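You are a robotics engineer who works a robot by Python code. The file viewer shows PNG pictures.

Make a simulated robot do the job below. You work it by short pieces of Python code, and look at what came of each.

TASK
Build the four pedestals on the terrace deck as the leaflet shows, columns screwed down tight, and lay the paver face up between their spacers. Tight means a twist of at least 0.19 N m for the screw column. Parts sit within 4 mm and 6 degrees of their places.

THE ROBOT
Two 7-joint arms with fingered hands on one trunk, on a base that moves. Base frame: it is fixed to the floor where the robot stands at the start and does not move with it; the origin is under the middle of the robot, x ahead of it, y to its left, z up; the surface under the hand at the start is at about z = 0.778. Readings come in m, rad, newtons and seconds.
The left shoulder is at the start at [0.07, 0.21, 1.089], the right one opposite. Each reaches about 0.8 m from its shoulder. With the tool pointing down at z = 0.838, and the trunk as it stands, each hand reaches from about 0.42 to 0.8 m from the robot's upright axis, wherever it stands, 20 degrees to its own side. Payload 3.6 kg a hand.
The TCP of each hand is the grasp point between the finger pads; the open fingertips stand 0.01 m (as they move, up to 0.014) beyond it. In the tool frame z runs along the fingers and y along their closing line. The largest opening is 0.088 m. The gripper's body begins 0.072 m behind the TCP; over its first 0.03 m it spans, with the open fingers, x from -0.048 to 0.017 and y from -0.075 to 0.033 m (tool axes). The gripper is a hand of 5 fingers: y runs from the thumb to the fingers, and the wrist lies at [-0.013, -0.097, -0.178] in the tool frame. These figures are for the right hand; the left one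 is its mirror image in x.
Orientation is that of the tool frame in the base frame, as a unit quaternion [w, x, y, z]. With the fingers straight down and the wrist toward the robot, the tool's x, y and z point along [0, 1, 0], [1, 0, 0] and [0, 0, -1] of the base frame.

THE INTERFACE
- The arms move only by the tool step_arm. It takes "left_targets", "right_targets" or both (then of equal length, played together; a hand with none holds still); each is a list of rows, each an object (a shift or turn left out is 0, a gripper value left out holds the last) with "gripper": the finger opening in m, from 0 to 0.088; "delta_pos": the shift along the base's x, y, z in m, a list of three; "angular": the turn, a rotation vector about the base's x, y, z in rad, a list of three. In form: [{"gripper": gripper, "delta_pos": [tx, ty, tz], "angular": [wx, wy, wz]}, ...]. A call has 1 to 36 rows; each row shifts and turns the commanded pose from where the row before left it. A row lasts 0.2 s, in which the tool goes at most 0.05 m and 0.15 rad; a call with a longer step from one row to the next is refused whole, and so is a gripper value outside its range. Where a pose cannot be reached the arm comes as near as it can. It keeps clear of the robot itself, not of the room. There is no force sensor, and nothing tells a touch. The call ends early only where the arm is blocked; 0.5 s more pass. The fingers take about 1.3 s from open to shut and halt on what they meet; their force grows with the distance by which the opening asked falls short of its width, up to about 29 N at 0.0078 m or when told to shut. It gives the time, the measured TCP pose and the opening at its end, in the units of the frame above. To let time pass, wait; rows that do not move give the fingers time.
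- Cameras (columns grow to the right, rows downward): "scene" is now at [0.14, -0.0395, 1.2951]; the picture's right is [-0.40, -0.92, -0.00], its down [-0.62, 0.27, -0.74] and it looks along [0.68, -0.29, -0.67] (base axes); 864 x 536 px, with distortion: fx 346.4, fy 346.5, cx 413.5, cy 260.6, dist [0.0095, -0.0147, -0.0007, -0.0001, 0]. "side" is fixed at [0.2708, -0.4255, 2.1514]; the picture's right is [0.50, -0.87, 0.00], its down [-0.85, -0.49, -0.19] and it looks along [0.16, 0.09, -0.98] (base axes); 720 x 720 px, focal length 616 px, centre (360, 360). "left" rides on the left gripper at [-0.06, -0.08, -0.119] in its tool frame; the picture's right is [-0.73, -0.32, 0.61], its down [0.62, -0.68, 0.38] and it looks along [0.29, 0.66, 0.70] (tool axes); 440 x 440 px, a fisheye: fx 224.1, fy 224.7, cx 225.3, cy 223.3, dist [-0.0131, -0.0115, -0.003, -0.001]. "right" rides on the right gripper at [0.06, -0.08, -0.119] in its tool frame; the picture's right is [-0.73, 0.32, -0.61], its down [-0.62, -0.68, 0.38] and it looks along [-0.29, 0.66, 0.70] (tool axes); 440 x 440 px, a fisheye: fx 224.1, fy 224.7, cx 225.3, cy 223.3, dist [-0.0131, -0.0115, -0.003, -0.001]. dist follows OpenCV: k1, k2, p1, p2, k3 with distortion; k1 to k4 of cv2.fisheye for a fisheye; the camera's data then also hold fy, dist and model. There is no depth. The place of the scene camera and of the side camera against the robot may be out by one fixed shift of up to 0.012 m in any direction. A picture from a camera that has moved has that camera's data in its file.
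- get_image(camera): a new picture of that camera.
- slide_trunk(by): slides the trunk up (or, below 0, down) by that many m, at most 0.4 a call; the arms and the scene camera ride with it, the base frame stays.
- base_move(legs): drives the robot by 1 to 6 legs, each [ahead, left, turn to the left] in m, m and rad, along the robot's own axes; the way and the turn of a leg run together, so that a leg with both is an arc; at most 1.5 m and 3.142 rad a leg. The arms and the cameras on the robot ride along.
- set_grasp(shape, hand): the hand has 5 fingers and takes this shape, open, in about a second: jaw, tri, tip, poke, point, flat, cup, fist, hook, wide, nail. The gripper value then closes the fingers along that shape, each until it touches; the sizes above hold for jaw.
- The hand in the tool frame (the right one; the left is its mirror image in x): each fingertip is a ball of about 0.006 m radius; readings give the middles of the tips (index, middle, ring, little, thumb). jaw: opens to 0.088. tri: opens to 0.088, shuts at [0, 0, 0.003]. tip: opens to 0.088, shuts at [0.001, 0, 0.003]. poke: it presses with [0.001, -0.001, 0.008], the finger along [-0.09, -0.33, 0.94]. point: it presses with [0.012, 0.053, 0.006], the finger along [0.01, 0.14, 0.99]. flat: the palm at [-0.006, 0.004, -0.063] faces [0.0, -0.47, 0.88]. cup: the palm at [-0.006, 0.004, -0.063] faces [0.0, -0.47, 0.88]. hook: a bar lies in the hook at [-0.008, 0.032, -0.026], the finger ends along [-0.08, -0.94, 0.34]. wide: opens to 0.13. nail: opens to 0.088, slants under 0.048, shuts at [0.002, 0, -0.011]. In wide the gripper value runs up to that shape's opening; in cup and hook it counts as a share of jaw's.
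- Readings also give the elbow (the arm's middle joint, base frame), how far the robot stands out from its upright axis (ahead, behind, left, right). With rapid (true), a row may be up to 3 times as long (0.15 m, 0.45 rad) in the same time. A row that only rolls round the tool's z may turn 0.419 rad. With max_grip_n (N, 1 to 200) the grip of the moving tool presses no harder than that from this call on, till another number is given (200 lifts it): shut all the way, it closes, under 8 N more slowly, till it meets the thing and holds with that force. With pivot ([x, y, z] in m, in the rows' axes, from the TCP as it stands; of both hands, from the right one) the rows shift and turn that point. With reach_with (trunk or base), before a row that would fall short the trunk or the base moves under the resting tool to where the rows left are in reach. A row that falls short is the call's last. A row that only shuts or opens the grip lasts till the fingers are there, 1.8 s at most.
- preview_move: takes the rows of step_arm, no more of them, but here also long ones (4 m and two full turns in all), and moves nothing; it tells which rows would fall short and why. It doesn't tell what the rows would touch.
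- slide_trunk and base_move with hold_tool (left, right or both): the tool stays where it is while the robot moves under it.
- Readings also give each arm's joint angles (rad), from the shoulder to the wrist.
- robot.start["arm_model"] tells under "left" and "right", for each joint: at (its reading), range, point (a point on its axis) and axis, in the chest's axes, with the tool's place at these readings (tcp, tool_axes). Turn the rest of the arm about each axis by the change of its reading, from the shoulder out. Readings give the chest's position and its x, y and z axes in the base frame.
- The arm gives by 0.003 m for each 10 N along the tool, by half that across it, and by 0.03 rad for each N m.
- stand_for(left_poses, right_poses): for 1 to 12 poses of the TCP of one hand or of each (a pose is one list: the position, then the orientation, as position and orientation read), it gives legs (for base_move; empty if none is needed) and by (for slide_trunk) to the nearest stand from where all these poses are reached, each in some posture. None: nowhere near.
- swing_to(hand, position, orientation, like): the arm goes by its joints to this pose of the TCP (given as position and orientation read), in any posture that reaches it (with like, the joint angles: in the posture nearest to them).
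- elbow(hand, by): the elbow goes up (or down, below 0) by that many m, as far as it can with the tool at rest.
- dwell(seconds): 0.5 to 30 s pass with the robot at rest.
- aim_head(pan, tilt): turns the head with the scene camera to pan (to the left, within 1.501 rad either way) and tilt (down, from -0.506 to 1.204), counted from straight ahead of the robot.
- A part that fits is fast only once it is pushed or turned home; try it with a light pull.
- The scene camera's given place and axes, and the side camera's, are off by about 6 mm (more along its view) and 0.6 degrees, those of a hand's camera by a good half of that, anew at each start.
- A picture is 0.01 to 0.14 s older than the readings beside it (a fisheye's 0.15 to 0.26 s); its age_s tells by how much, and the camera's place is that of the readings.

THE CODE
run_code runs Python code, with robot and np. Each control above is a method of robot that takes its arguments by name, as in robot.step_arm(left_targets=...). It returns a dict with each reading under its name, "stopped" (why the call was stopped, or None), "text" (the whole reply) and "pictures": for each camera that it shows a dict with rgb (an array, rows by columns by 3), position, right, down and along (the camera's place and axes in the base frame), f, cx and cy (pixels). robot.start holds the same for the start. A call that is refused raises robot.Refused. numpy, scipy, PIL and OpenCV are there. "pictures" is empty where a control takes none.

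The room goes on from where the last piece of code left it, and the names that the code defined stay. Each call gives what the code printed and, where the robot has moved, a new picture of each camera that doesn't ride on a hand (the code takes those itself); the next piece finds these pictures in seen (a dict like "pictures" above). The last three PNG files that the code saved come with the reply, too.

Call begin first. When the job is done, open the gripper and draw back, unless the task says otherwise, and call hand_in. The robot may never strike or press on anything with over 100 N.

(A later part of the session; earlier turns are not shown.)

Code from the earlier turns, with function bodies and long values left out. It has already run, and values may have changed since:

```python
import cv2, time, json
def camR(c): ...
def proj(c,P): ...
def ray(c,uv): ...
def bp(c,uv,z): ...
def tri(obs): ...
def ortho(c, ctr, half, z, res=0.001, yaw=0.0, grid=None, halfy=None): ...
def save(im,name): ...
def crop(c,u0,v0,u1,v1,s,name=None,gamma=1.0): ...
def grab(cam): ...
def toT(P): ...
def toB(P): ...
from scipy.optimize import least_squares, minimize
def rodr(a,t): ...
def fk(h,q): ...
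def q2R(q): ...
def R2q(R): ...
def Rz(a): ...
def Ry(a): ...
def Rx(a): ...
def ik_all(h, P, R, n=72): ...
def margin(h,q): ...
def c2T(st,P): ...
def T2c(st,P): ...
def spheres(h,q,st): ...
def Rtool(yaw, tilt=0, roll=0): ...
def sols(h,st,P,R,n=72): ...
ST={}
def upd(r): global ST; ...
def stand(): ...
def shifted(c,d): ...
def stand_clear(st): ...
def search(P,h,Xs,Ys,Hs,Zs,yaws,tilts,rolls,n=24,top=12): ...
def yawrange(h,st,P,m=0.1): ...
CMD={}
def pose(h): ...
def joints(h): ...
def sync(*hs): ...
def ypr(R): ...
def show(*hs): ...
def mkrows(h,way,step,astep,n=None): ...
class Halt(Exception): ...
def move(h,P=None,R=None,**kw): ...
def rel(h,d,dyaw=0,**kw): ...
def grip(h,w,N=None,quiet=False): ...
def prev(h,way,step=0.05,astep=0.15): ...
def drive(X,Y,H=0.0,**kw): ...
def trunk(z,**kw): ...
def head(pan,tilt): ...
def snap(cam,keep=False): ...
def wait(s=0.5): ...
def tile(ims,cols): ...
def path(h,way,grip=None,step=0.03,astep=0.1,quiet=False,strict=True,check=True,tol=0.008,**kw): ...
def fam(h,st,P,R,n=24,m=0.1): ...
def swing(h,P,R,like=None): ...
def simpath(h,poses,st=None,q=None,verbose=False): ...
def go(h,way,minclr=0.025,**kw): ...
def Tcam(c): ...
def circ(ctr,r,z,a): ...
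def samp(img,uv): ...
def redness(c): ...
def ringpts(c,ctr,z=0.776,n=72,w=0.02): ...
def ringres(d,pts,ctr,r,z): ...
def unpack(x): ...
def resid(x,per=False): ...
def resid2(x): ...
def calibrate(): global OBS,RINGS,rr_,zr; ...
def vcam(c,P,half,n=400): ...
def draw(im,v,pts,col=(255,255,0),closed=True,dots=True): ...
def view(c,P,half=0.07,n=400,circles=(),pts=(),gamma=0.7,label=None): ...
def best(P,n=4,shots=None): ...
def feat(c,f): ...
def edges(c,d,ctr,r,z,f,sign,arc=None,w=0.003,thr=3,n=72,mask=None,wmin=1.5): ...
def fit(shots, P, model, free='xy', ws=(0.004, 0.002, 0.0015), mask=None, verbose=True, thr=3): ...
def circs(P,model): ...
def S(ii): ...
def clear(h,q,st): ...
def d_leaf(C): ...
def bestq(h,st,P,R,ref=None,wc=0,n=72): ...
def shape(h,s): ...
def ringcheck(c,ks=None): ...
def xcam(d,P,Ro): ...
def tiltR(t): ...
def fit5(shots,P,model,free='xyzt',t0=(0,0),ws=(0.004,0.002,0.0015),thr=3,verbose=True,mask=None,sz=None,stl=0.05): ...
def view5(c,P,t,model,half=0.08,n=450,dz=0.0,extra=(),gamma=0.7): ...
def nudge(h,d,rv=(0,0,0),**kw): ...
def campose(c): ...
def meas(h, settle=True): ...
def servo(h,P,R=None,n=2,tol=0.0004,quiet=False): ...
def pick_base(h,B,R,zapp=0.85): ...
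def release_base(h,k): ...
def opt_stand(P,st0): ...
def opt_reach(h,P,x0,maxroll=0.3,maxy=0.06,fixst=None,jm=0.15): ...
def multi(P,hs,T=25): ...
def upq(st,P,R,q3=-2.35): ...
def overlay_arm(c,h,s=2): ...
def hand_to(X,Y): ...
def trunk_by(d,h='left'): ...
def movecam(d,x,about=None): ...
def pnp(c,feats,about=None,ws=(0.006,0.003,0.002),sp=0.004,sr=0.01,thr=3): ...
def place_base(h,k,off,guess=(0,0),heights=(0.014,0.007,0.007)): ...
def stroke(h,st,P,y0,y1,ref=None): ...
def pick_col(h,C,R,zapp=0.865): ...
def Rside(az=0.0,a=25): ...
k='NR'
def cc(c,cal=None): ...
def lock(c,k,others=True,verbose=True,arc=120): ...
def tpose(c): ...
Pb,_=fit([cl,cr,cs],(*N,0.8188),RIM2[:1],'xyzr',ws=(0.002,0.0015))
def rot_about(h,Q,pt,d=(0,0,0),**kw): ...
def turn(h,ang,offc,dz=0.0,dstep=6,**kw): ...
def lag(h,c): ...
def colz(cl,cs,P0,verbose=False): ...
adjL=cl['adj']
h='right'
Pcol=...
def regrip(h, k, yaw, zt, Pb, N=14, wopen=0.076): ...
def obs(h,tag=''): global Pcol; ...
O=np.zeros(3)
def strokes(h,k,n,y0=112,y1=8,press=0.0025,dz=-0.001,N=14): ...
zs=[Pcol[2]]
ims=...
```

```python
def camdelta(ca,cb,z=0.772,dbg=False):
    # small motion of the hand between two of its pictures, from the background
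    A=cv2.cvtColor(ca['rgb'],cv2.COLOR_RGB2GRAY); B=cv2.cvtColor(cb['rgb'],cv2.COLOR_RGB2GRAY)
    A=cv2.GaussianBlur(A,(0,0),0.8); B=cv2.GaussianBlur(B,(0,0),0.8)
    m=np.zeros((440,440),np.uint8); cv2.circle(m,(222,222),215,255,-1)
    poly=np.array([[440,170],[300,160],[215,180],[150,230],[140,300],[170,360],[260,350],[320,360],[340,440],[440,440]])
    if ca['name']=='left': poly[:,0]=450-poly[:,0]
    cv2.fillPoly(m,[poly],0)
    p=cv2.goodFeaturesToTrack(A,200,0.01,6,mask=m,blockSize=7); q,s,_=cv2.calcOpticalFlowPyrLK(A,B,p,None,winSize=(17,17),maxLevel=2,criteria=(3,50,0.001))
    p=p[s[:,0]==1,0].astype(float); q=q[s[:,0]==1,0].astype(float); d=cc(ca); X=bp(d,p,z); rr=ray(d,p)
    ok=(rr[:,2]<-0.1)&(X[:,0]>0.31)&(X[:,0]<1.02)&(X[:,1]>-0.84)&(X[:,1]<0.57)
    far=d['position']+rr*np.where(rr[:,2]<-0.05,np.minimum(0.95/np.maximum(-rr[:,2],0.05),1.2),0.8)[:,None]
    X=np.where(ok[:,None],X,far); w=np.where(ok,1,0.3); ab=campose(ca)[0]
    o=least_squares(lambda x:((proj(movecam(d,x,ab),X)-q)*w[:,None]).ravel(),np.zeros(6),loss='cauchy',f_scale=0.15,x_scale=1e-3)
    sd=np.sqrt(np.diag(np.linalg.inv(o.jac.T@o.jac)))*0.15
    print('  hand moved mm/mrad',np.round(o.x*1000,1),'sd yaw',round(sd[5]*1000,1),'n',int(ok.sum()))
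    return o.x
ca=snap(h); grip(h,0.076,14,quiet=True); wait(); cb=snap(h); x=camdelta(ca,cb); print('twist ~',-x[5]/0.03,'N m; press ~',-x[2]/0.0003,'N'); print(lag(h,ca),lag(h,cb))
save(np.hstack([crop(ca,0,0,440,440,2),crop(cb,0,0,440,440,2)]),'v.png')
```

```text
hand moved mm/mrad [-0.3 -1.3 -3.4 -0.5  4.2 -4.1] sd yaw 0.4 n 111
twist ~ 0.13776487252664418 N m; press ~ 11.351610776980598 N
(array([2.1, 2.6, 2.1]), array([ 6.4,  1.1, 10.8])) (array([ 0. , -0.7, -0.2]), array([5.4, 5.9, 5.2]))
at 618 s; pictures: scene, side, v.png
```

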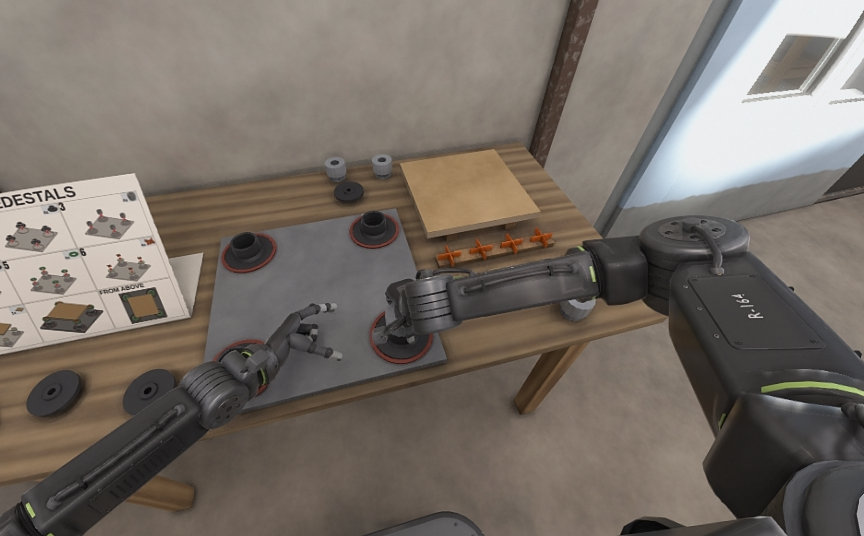

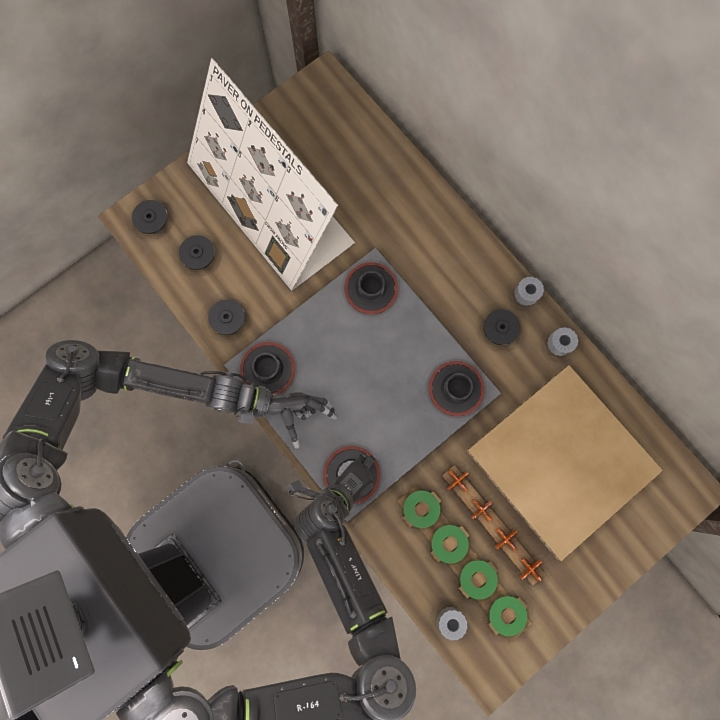

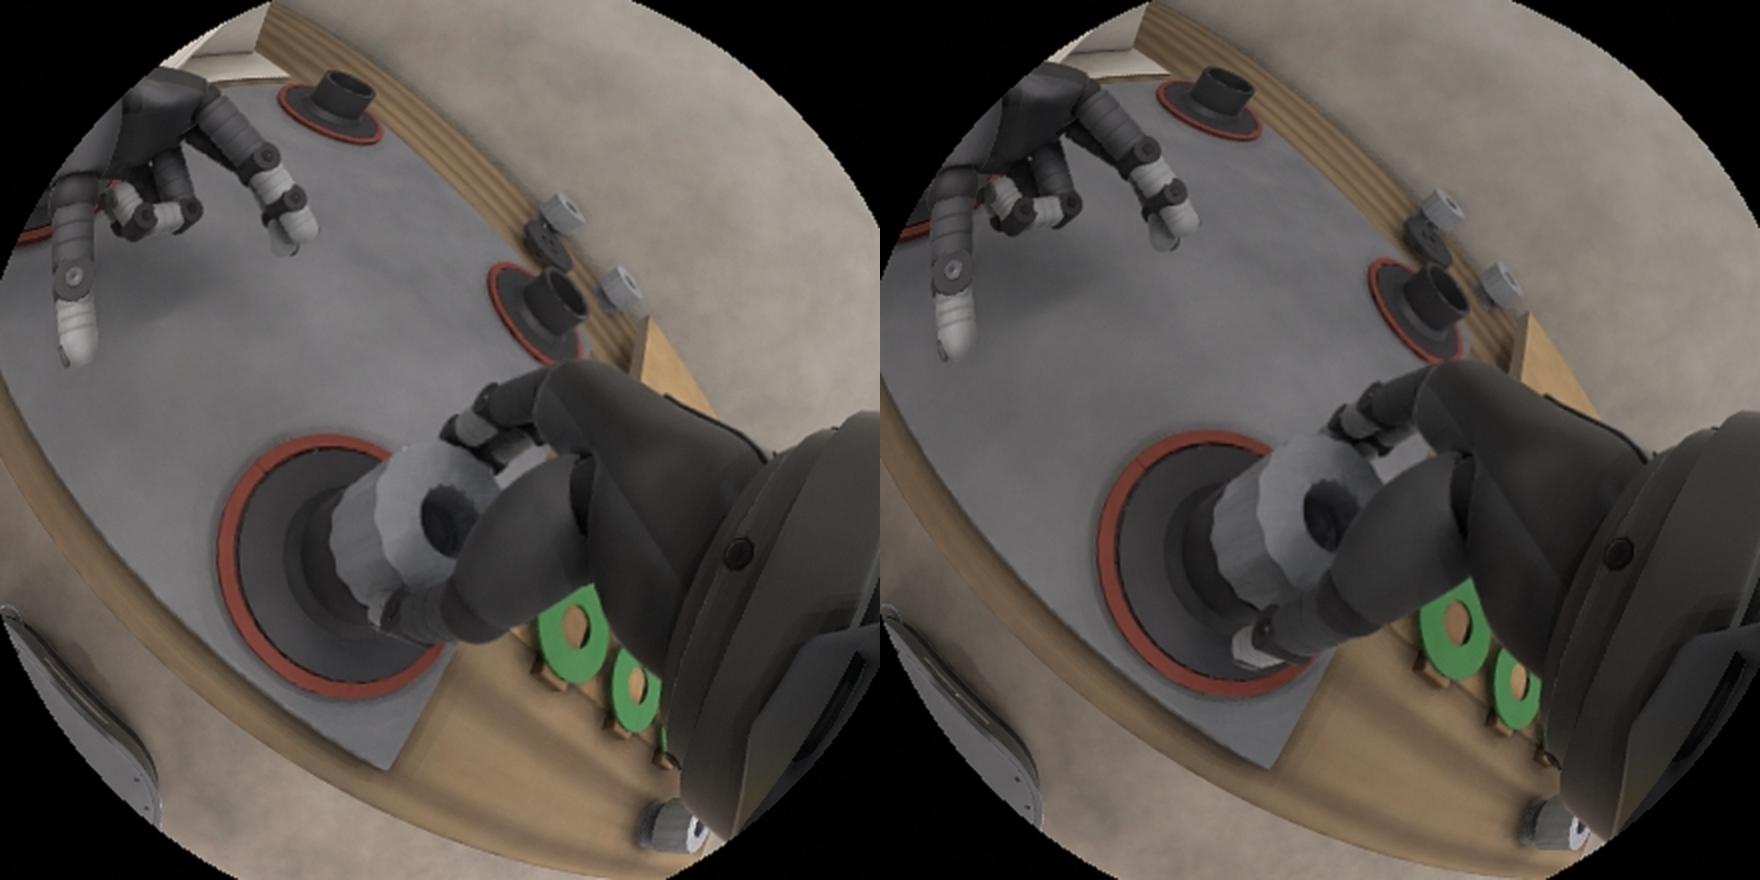

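```python
turn(h,80,O); shape('left','poke'); print(ST['left_grip_width'])
def Rpress(az=0.0,a=48): return Rtool(az,0,-np.radians(90-a))
tipL=np.array(ST['left_fingertips'][0]); Rl=Rpress()
print('tip heights over index tip',np.round([(Rl@(np.array(f)-tipL))[2] for f in ST['left_fingertips']],4))
Ptip=np.array([Pb[0],Pb[1]+0.046,0.7835+0.006])
go('left',[(Ptip+[0,0.05,0.06]-Rl@tipL,Rl),(Ptip+[0,0.02,0.025]-Rl@tipL,Rl)]); cl=meas('left'); cr=snap('right'); cs=snap('scene')
save(tile([view(c,Ptip+[0,0.04,0.05],0.11,600,pts=[Ptip]) for c in (cl,cr,cs)],3),'v.png')
```

```text
left poke [[-0.0037, -0.0044, -0.0001], [0.0078, -0.0027, -0.0347], [0.0212, -0.0058, -0.0414], [0.0314, -0.0073, -0.0472], [-0.0128, 0.0043, -0.0313]] 0.0
0.0
tip heights over index tip [0.     0.018  0.014  0.0115 0.0293]
L [ 0.399  -0.2186  0.8096] ypr [ -0.2   0.1 -42.2] w 0.0 err mm [ 1.3  0.2 -2.3] mrad [-4  2 -3] q [ 0.44  0.5  -0.98  1.76  0.38 -0.69  1.31] clr [0.308 0.572 0.035]
at 625 s; pictures: scene, side, v.png
```

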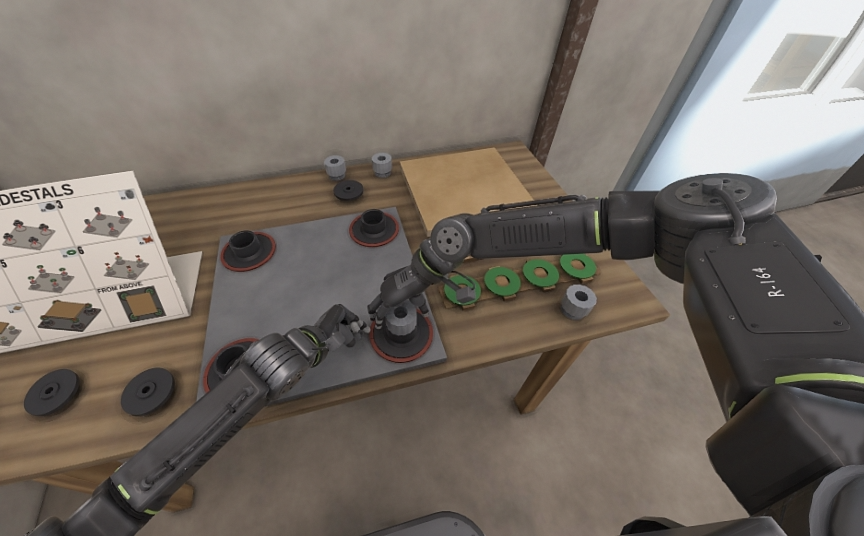

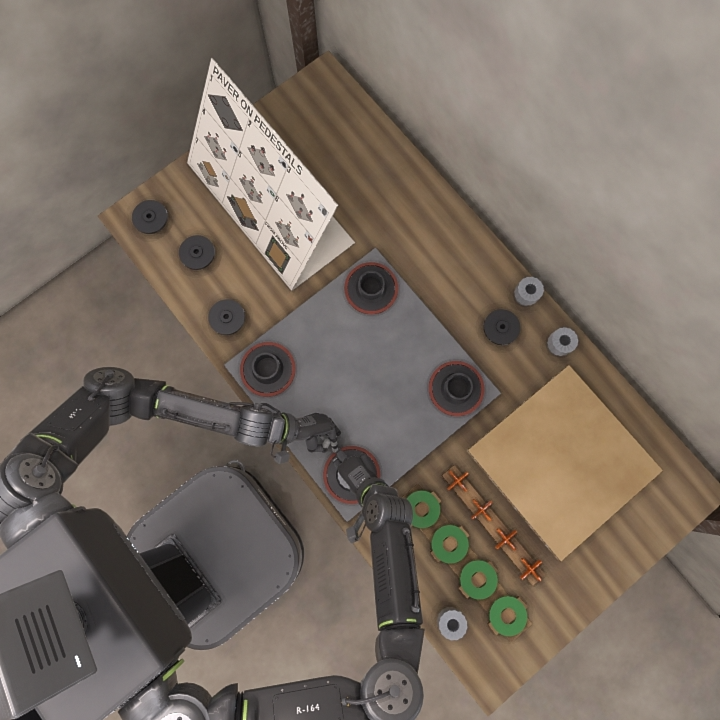

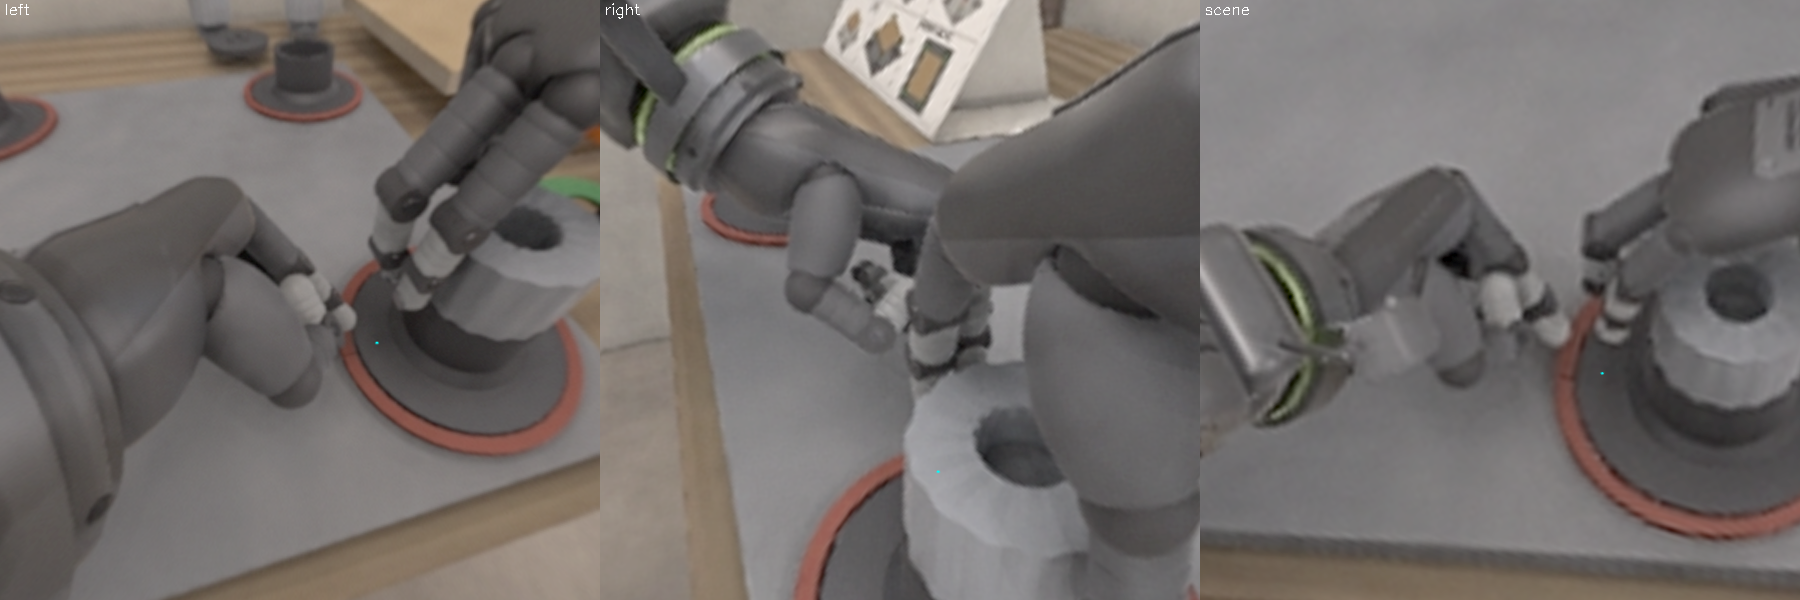

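```python
def press_flange(g,k,Pb,Rl,az=0.0,depth=0.0035):
    tip=np.array(ST[g+'_fingertips'][0]); u=Rz(az)@np.array([0,1.0 if g=='left' else -1.0,0])
    Pt=np.array([Pb[0],Pb[1],0.7835+0.006])+u*0.045
    go(g,[(Pt+u*0.002+[0,0,0.008]-Rl@tip,Rl)],step=0.012,quiet=True)
    c=lock(meas(g),k,verbose=False); Pc,Rc=tpose(c); e=Pt-(Pc+Rc@tip); print('  tip to go',np.round(e*1000,1))
    rel(g,e+[0,0,0.002],step=0.004,quiet=True); rel(g,(0,0,-0.002-depth),step=0.002,quiet=True); wait(); c=snap(g)
    print('  press lag',*lag(g,c),'tip',ST[g+'_fingertips'][0]); return c
Ptip=np.array([Pb[0],Pb[1]+0.045,0.7895])
cl=press_flange('left',k,Pb,Rl); cs=snap('scene')
save(tile([view(c,Ptip+[0,0.0,0.02],0.08,600,pts=[Ptip]) for c in (cl,cs)],2),'v.png')
```

```text
tip to go [ 1.1 -3.2 -8.4]
  press lag [-0.6 -0.4  4.5] [-6.6 -6.  -0.4] tip [-0.002, -0.0022, 0.0018]
at 629 s; pictures: scene, side, v.png
```

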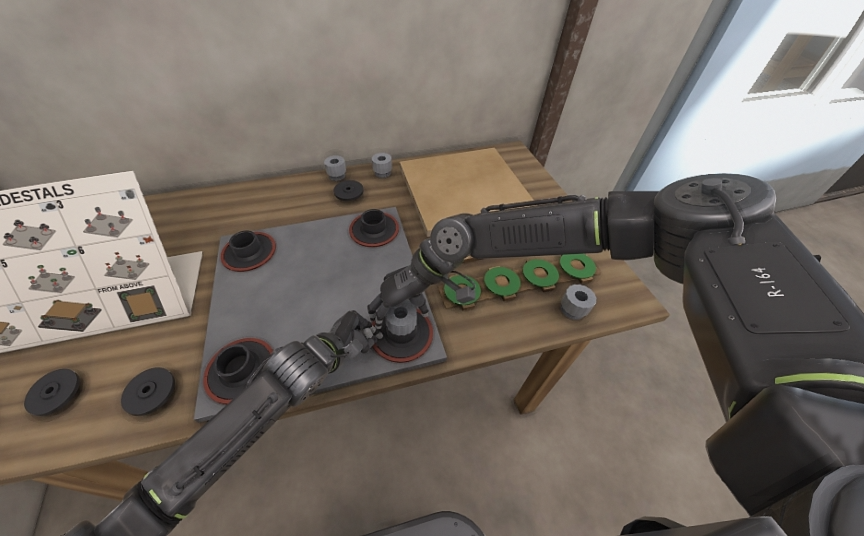

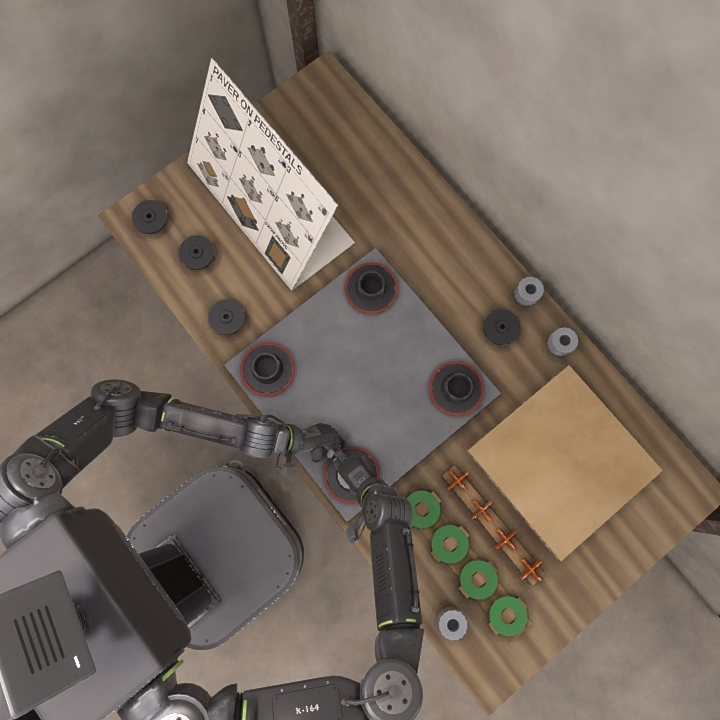

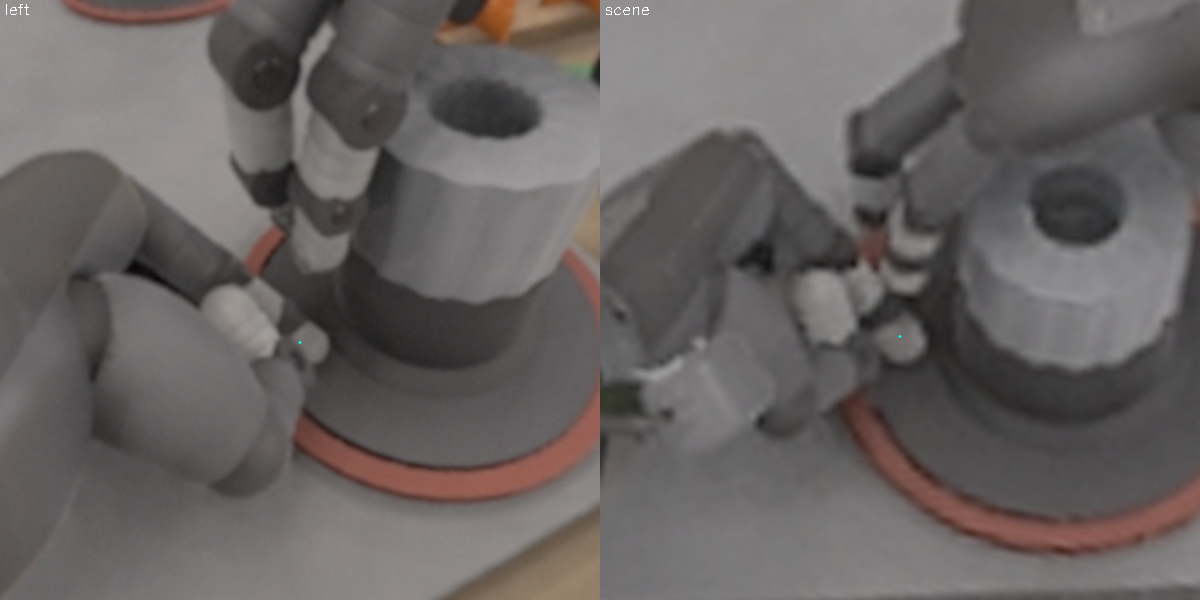

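```python
def flute_phase(c,P):
    # angle of the 16 flutes, from the lower edge of the grip against the dark tube
    d=cc(c); a0=np.arctan2(d['position'][1]-P[1],d['position'][0]-P[0]); a=a0+np.radians(np.linspace(-55,55,111)); zz=np.linspace(-0.038,-0.026,49)
    V=samp(feat(c,'lum'),proj(d,np.stack([circ(P,0.029,P[2]+z_,a) for z_ in zz],1))); s=V.mean(1); s=s-np.polyval(np.polyfit(a-a0,s,4),a-a0)
    z_=np.sum(s*np.hanning(len(s))*np.exp(-16j*a)); return np.degrees(-np.angle(z_))/16,abs(z_)/len(s)
def tighten(h,k,Pb,zc,N=20,n=5,step=-4,press=0.002,g=None):
    c=lock(meas(h),k,others=False,verbose=False); e=np.array([Pb[0],Pb[1],zc-0.012])-tpose(c)[0]; print('  centre',np.round(e*1000,1))
    rel(h,e,quiet=True,check=False); wait(); grip(h,0.0,N,quiet=True); rel(h,(0,0,-press),quiet=True,check=False); wait()
    ca=snap(h); tot=0; ims=[]; Pc=np.array([Pb[0],Pb[1],zc])
    for i in range(n+1):
        if i:
            turn(h,step,O,dstep=2); wait(); cb=snap(h); x=camdelta(ca,cb); ca=cb; tot+=x[5]-np.radians(step)
        co=lock(snap(g),k,others=False,verbose=False) if g else lock(snap('scene'),k,verbose=False)
        print(i,'yaw',round(ypr(CMD[h][1])[0]),'summed lag mrad',round(tot*1000,1),'read',lag(h,ca)[1],'flutes',np.round(flute_phase(co,Pc),1),'in hand',np.round((flute_phase(ca,Pc)[0]-ypr(campose(ca)[1])[0])%22.5,1),ST[h+'_grip_width'],ST[(g or h)+'_fingertips'][0])
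        ims.append(view(co,Pc-[0,0,0.035],0.06,380))
    grip(h,0.076,N,quiet=True); wait(); cb=snap(h); x=camdelta(ca,cb); print('twist ~',round(-x[5]/0.03,2),'N m; press ~',round(-x[2]/0.0003),'N')
    save(tile(ims,3),'v.png')
tighten('right',k,Pb,0.8545,g='left')
```

```text
centre [-0.1 -0.   4.3]
0 yaw 88 summed lag mrad 0 read [ 2.   1.3 -1.9] flutes [-1.6  0.7] in hand 22.1 0.0469 [-0.0023, -0.0029, 0.0008]
  hand moved mm/mrad [ -2.1   0.5   4.2   0.8  10.  -62.3] sd yaw 0.5 n 65
1 yaw 84 summed lag mrad 7.5 read [-0.8 -2.6  2. ] flutes [-2.9  0.8] in hand 5.0 0.0461 [-0.0028, -0.0064, 0.0003]
  hand moved mm/mrad [ -0.3  -0.3   0.1   2.7   4.6 -60.9] sd yaw 0.3 n 75
2 yaw 80 summed lag mrad 16.5 read [ 1.5 -3.7  7.7] flutes [-7.5  0.8] in hand 6.1 0.0452 [-0.0016, -0.0015, 0.0019]
  hand moved mm/mrad [ -1.2  -0.7   1.4   5.2   4.4 -61.9] sd yaw 0.4 n 80
3 yaw 76 summed lag mrad 24.4 read [ 5.6 -4.8 11.5] flutes [-10.8   0.9] in hand 0.3 0.0448 [-0.0022, 0.0017, 0.0032]
  hand moved mm/mrad [ -0.4  -0.3   3.1   3.8  15.6 -63.5] sd yaw 0.4 n 81
4 yaw 72 summed lag mrad 30.6 read [ 5.4 -5.3 13.2] flutes [7.  0.9] in hand 2.1 0.0447 [-0.0007, 0.0029, 0.0035]
  hand moved mm/mrad [ -3.4  -2.1   3.9  12.5   7.9 -61.4] sd yaw 0.5 n 96
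5 yaw 68 summed lag mrad 39.1 read [ 5.9 -3.4  7.1] flutes [4.3 0.9] in hand 3.5 0.0447 [-0.0019, -0.0011, 0.0015]
  hand moved mm/mrad [  1.9  -0.2   0.4  -0.5   5.1 -11.8] sd yaw 0.3 n 99
twist ~ 0.39 N m; press ~ -1 N
at 645 s; pictures: scene, side, v.png
```

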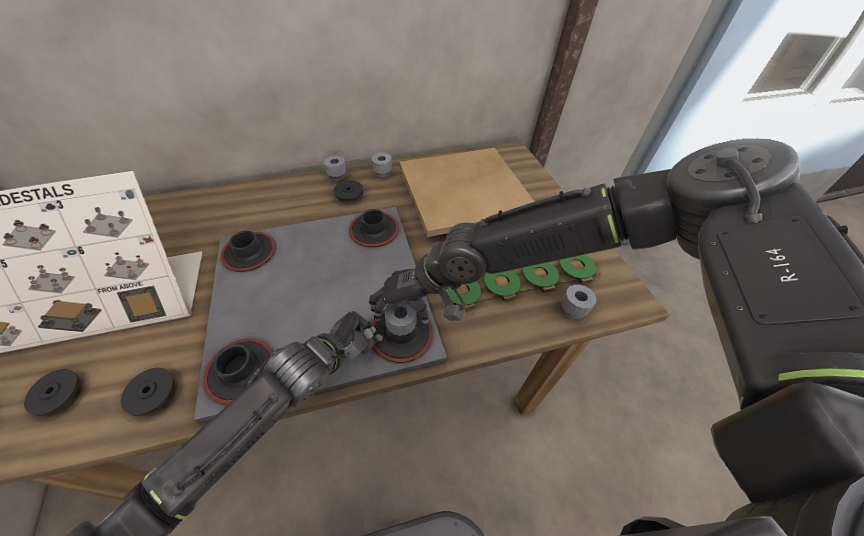

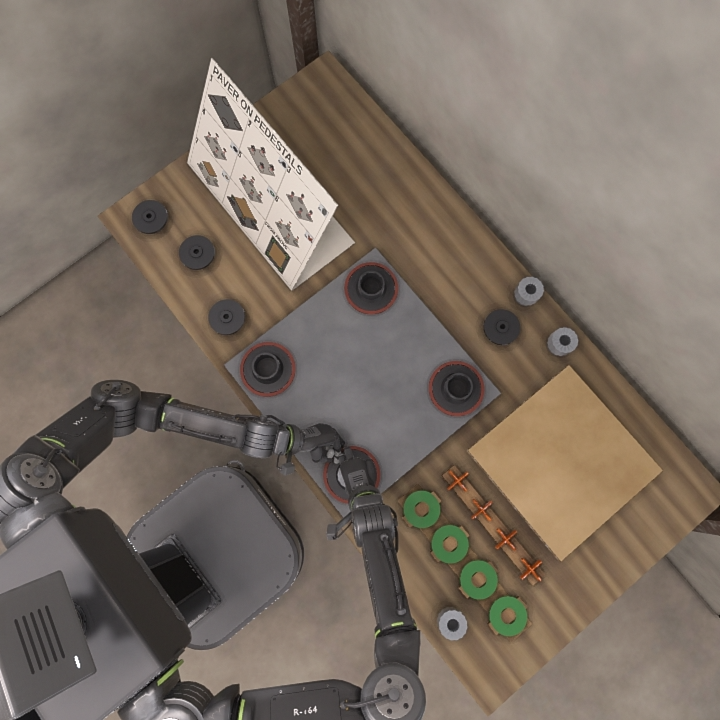

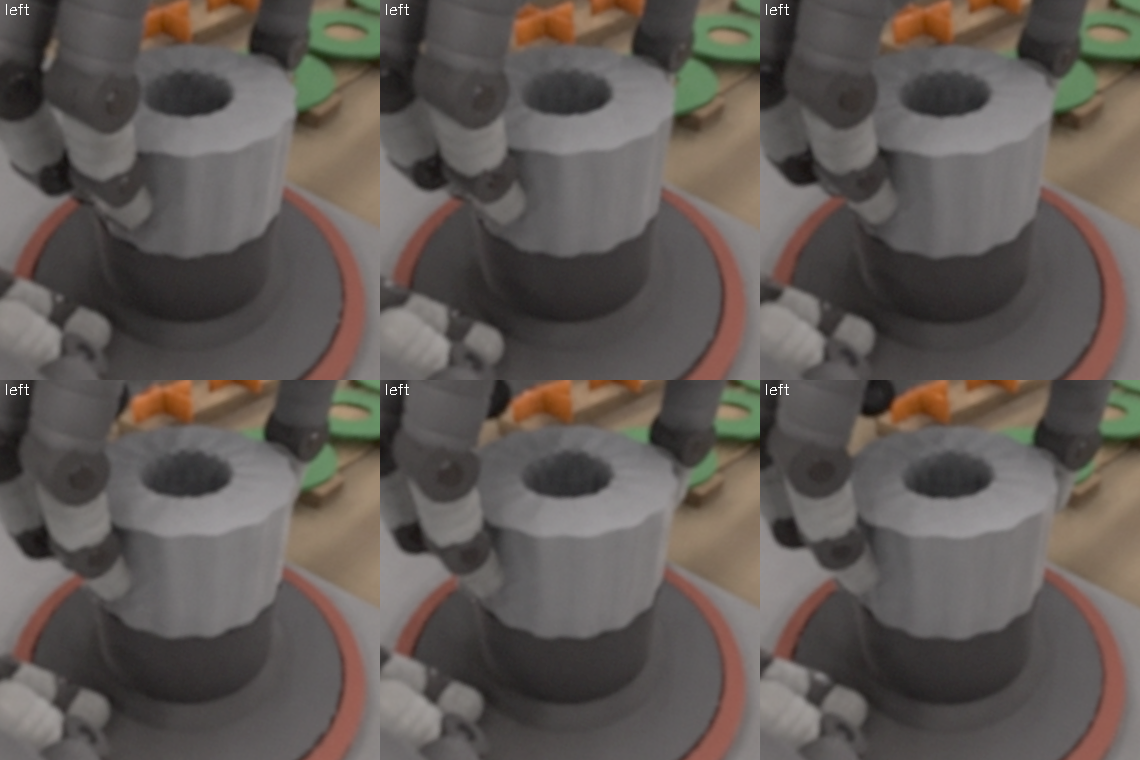

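```python
def slipforce(h,N,n=8):
    c=lock(meas(h),k,others=False,verbose=False); e=np.array([Pb[0],Pb[1],0.8545-0.005])-tpose(c)[0]; rel(h,e,quiet=True,check=False); wait()
    grip(h,0.0,N,quiet=True); wait(1.0); c0=snap(h); z0=CMD[h][0][2]; print('N',N,'width',ST[h+'_grip_width'])
    rel(h,(0,0,-0.001*n),step=0.001,quiet=True,check=False,strict=False,tol=0.02); c1=snap(h); wait(1.0); c2=snap(h); print(lag(h,c1),lag(h,c2))
    grip(h,0.076,N,quiet=True); wait(); c3=snap(h); x=camdelta(c2,c3); print('  held force ~',round(-x[2]/0.0003,1),'N'); x=camdelta(c0,c3)
slipforce('right',5); slipforce('right',8,10)
```

```text
N 5 width 0.0525
(array([0.7, 0.1, 4.6]), array([-1. , -3.2, -2.4])) (array([0.8, 0.1, 4.4]), array([-1.9, -3.3, -2.4]))
  hand moved mm/mrad [-0.9 -0.1 -3.6 -5.3  2.6 -0.7] sd yaw 0.3 n 99
  held force ~ 12.0 N
  hand moved mm/mrad [ -0.1  -0.6 -10.8 -13.9 -14.6  -0.6] sd yaw 0.4 n 103
N 8 width 0.0518
(array([0.2, 0.9, 5.9]), array([ 2. , -5.8, -1.7])) (array([0.1, 1. , 5.5]), array([ 1.9, -5.6, -1.6]))
  hand moved mm/mrad [-0.5 -1.4 -6.6 -6.6 -2.   2.5] sd yaw 0.3 n 103
  held force ~ 22.0 N
  hand moved mm/mrad [ -0.5  -0.8 -11.7  -3.6  -3.4   2.4] sd yaw 0.4 n 110
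at 665 s; pictures: scene, side
```

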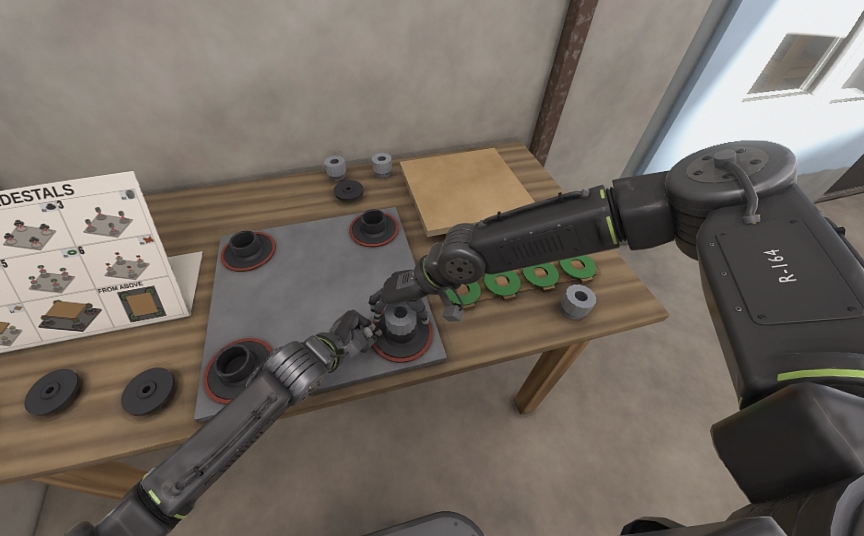

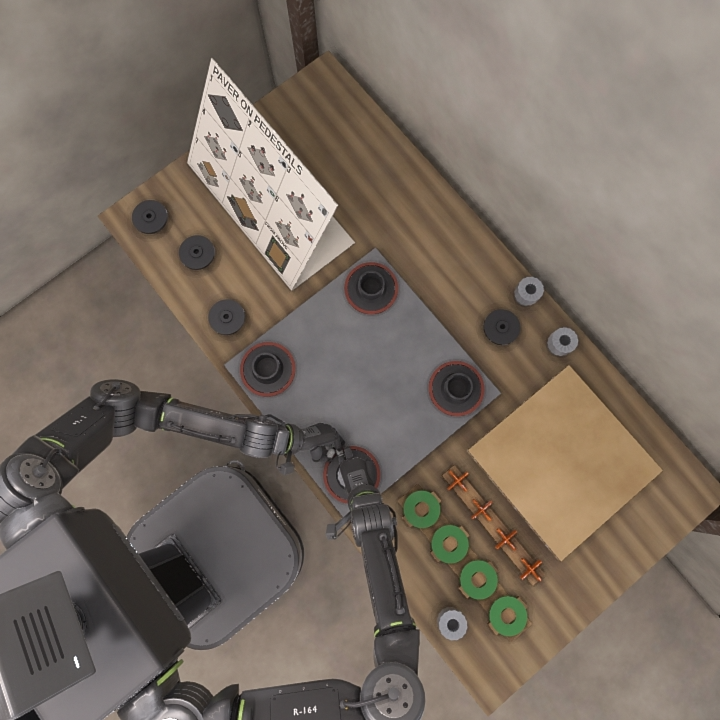

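```python
def clutch(h,k,Pb,zc,N,g,n=5,step=-5,y0=None):
    if y0 is not None: turn(h,y0-ypr(CMD[h][1])[0],O)
    c=lock(meas(h),k,others=False,verbose=False); e=np.array([Pb[0],Pb[1],zc-0.012])-tpose(c)[0]
    rel(h,e,quiet=True,check=False); wait(); grip(h,0.0,N,quiet=True); wait(); ims=[]; Pc=np.array([Pb[0],Pb[1],zc]); adj=None; out=[]
    for i in range(n+1):
        if i: turn(h,step,O,dstep=2.5); wait()
        ca=snap(h); co=lock(snap(g),k,others=False,verbose=False); ph=flute_phase(co,Pc)[0]; out.append(ph)
        print(i,'yaw',round(ypr(CMD[h][1])[0]),'lag',*lag(h,ca),'column turned',round(np.degrees(np.unwrap(np.radians(out)*16)[-1])/16-out[0],1),ST[h+'_grip_width'],'holding tip',ST[g+'_fingertips'][0])
        ims.append(view(co,Pc-[0,0,0.035],0.06,380))
    grip(h,0.076,N,quiet=True); wait(); cb=snap(h); x=camdelta(ca,cb); print('released: lag',*lag(h,cb),'twist ~',round(-x[5]/0.03,2),'N m')
    save(tile(ims,3),'v.png')
clutch('right',k,Pb,0.8545,5,'left',y0=95)
```

```text
0 yaw 95 lag [0.2 0.3 0.1] [ 0.7 -2.1 -1.6] column turned 0.0 0.0544 holding tip [-0.0033, -0.0062, -0.001]
1 yaw 90 lag [-0.8 -0.4  0.4] [1.9 0.3 4.2] column turned -1.3 0.0542 holding tip [-0.003, -0.007, -0.0012]
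2 yaw 85 lag [-2.4  0.4 -0.4] [2.3 2.3 7.6] column turned -3.5 0.0537 holding tip [-0.0017, -0.0073, 0.0]
3 yaw 80 lag [ 0.2 -0.3  0.3] [0.6 5.9 9.8] column turned -5.1 0.0537 holding tip [-0.0029, -0.0062, -0.0012]
4 yaw 75 lag [-0.7  0.4 -0.2] [ 0.2 -0.   8.5] column turned -8.2 0.0516 holding tip [-0.0033, -0.0069, -0.0004]
5 yaw 70 lag [-0.2 -0.4  0.5] [ 4.1 -1.3  4. ] column turned -9.7 0.052 holding tip [-0.0028, -0.0061, -0.0007]
  hand moved mm/mrad [-0.2 -0.3  0.8 -0.3  5.6 -4.6] sd yaw 0.3 n 91
released: lag [-0.2  0.4 -0.6] [ 1.9 -1.6  0.3] twist ~ 0.15 N m
at 681 s; pictures: scene, side, v.png
```

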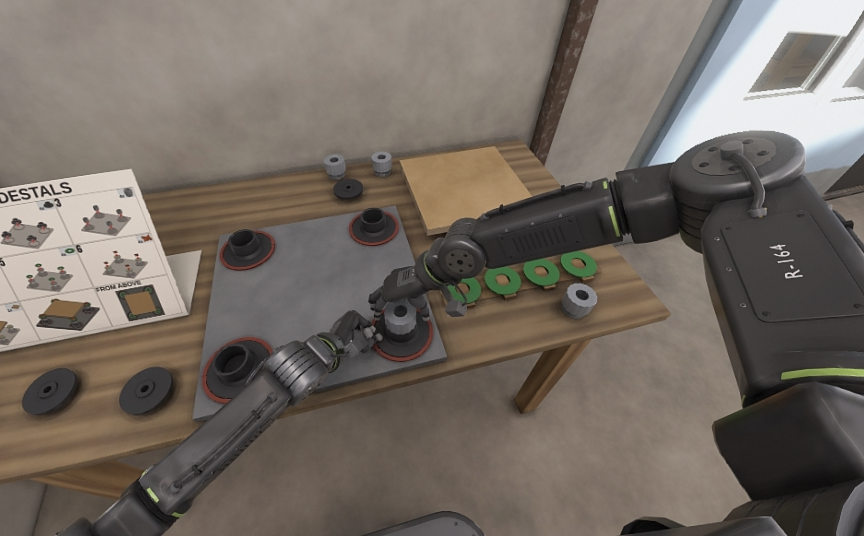

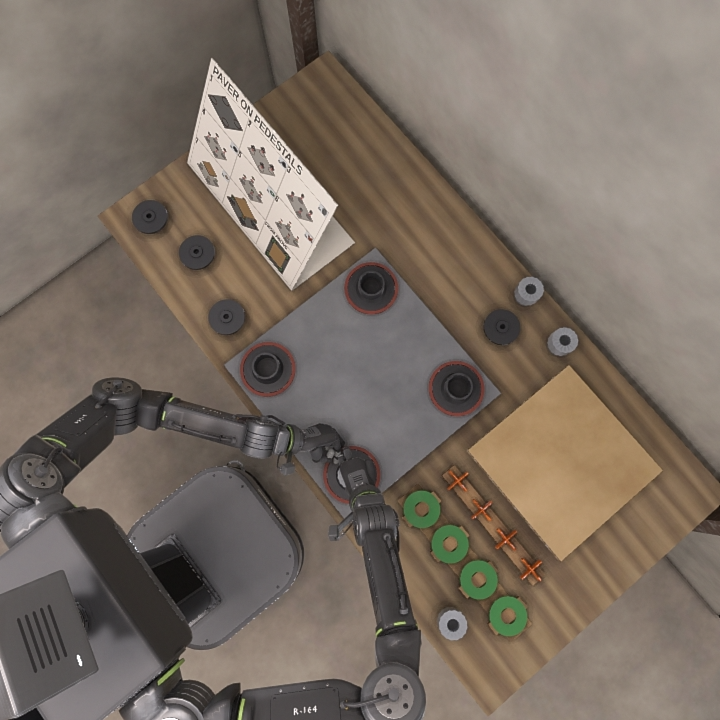

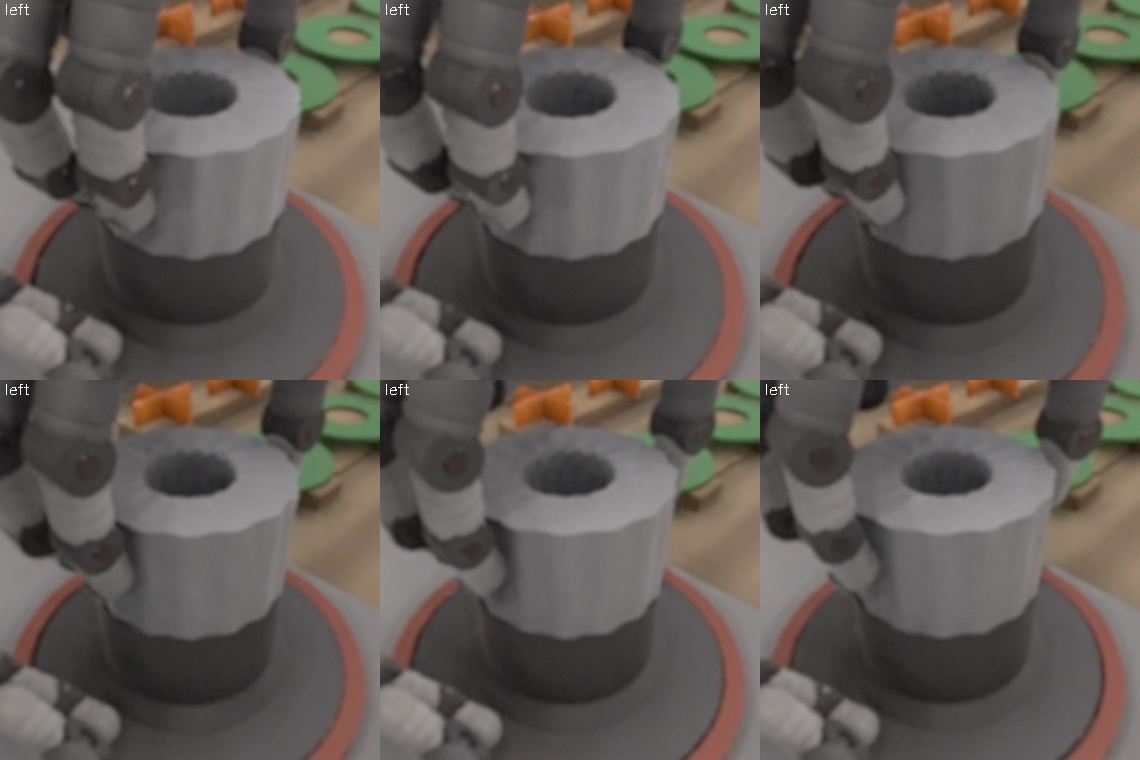

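```python
cl=snap('left'); print(lag('left',cl),stand(),ST['left_fingertips']); show('left')
for i in range(4): wait(); print(ST['left_fingertips'][0])
cl=lock(snap('left'),k,others=False); Pc,Rc=tpose(cl); tips=Pc+np.array(ST['left_fingertips'])@Rc.T; print(tips-[Pb[0],Pb[1],0.7835])
cr=snap('right'); cs=snap('scene')
save(tile([view(c,Ptip+[0,-0.01,0.01],0.07,600,pts=list(tips),gamma=0.5) for c in (cl,cr,cs)],3),'v.png')
```

```text
(array([-0.4, -0.9,  1.8]), array([-5.3, -1.7, -1.7])) (np.float64(-0.08740428274414182), np.float64(-0.2007950730420996), np.float64(-0.0014815524988096573), np.float64(1.1925)) [[-0.0024, -0.0076, -0.001], [0.0077, -0.0033, -0.0402], [0.0205, -0.0049, -0.0463], [0.0314, -0.0067, -0.0519], [-0.0053, -0.0024, -0.0341]]
L [ 0.3925 -0.2404  0.7871] ypr [  0.2  -0.1 -42.2] w 0.0 err mm [-1.4  0.1  1.3] mrad [-5 -2 -1] q [ 0.41  0.43 -1.    1.7   0.28 -0.67  1.34] clr [0.324 0.58  0.011]
[-0.0029, -0.0069, -0.001]
[-0.0028, -0.0082, -0.0023]
[-0.0033, -0.0069, -0.0007]
[-0.0033, -0.0069, -0.0007]
  lock left [-0.2  1.1 -0.6 -0.2  0.3  0. ] [35, 16]
[[-0.0069  0.0451  0.0066]
 [-0.0034  0.0798  0.0284]
 [-0.005   0.0934  0.0243]
 [-0.0068  0.1052  0.0212]
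 [-0.0024  0.0661  0.0326]]
at 684 s; pictures: scene, side, v.png
```

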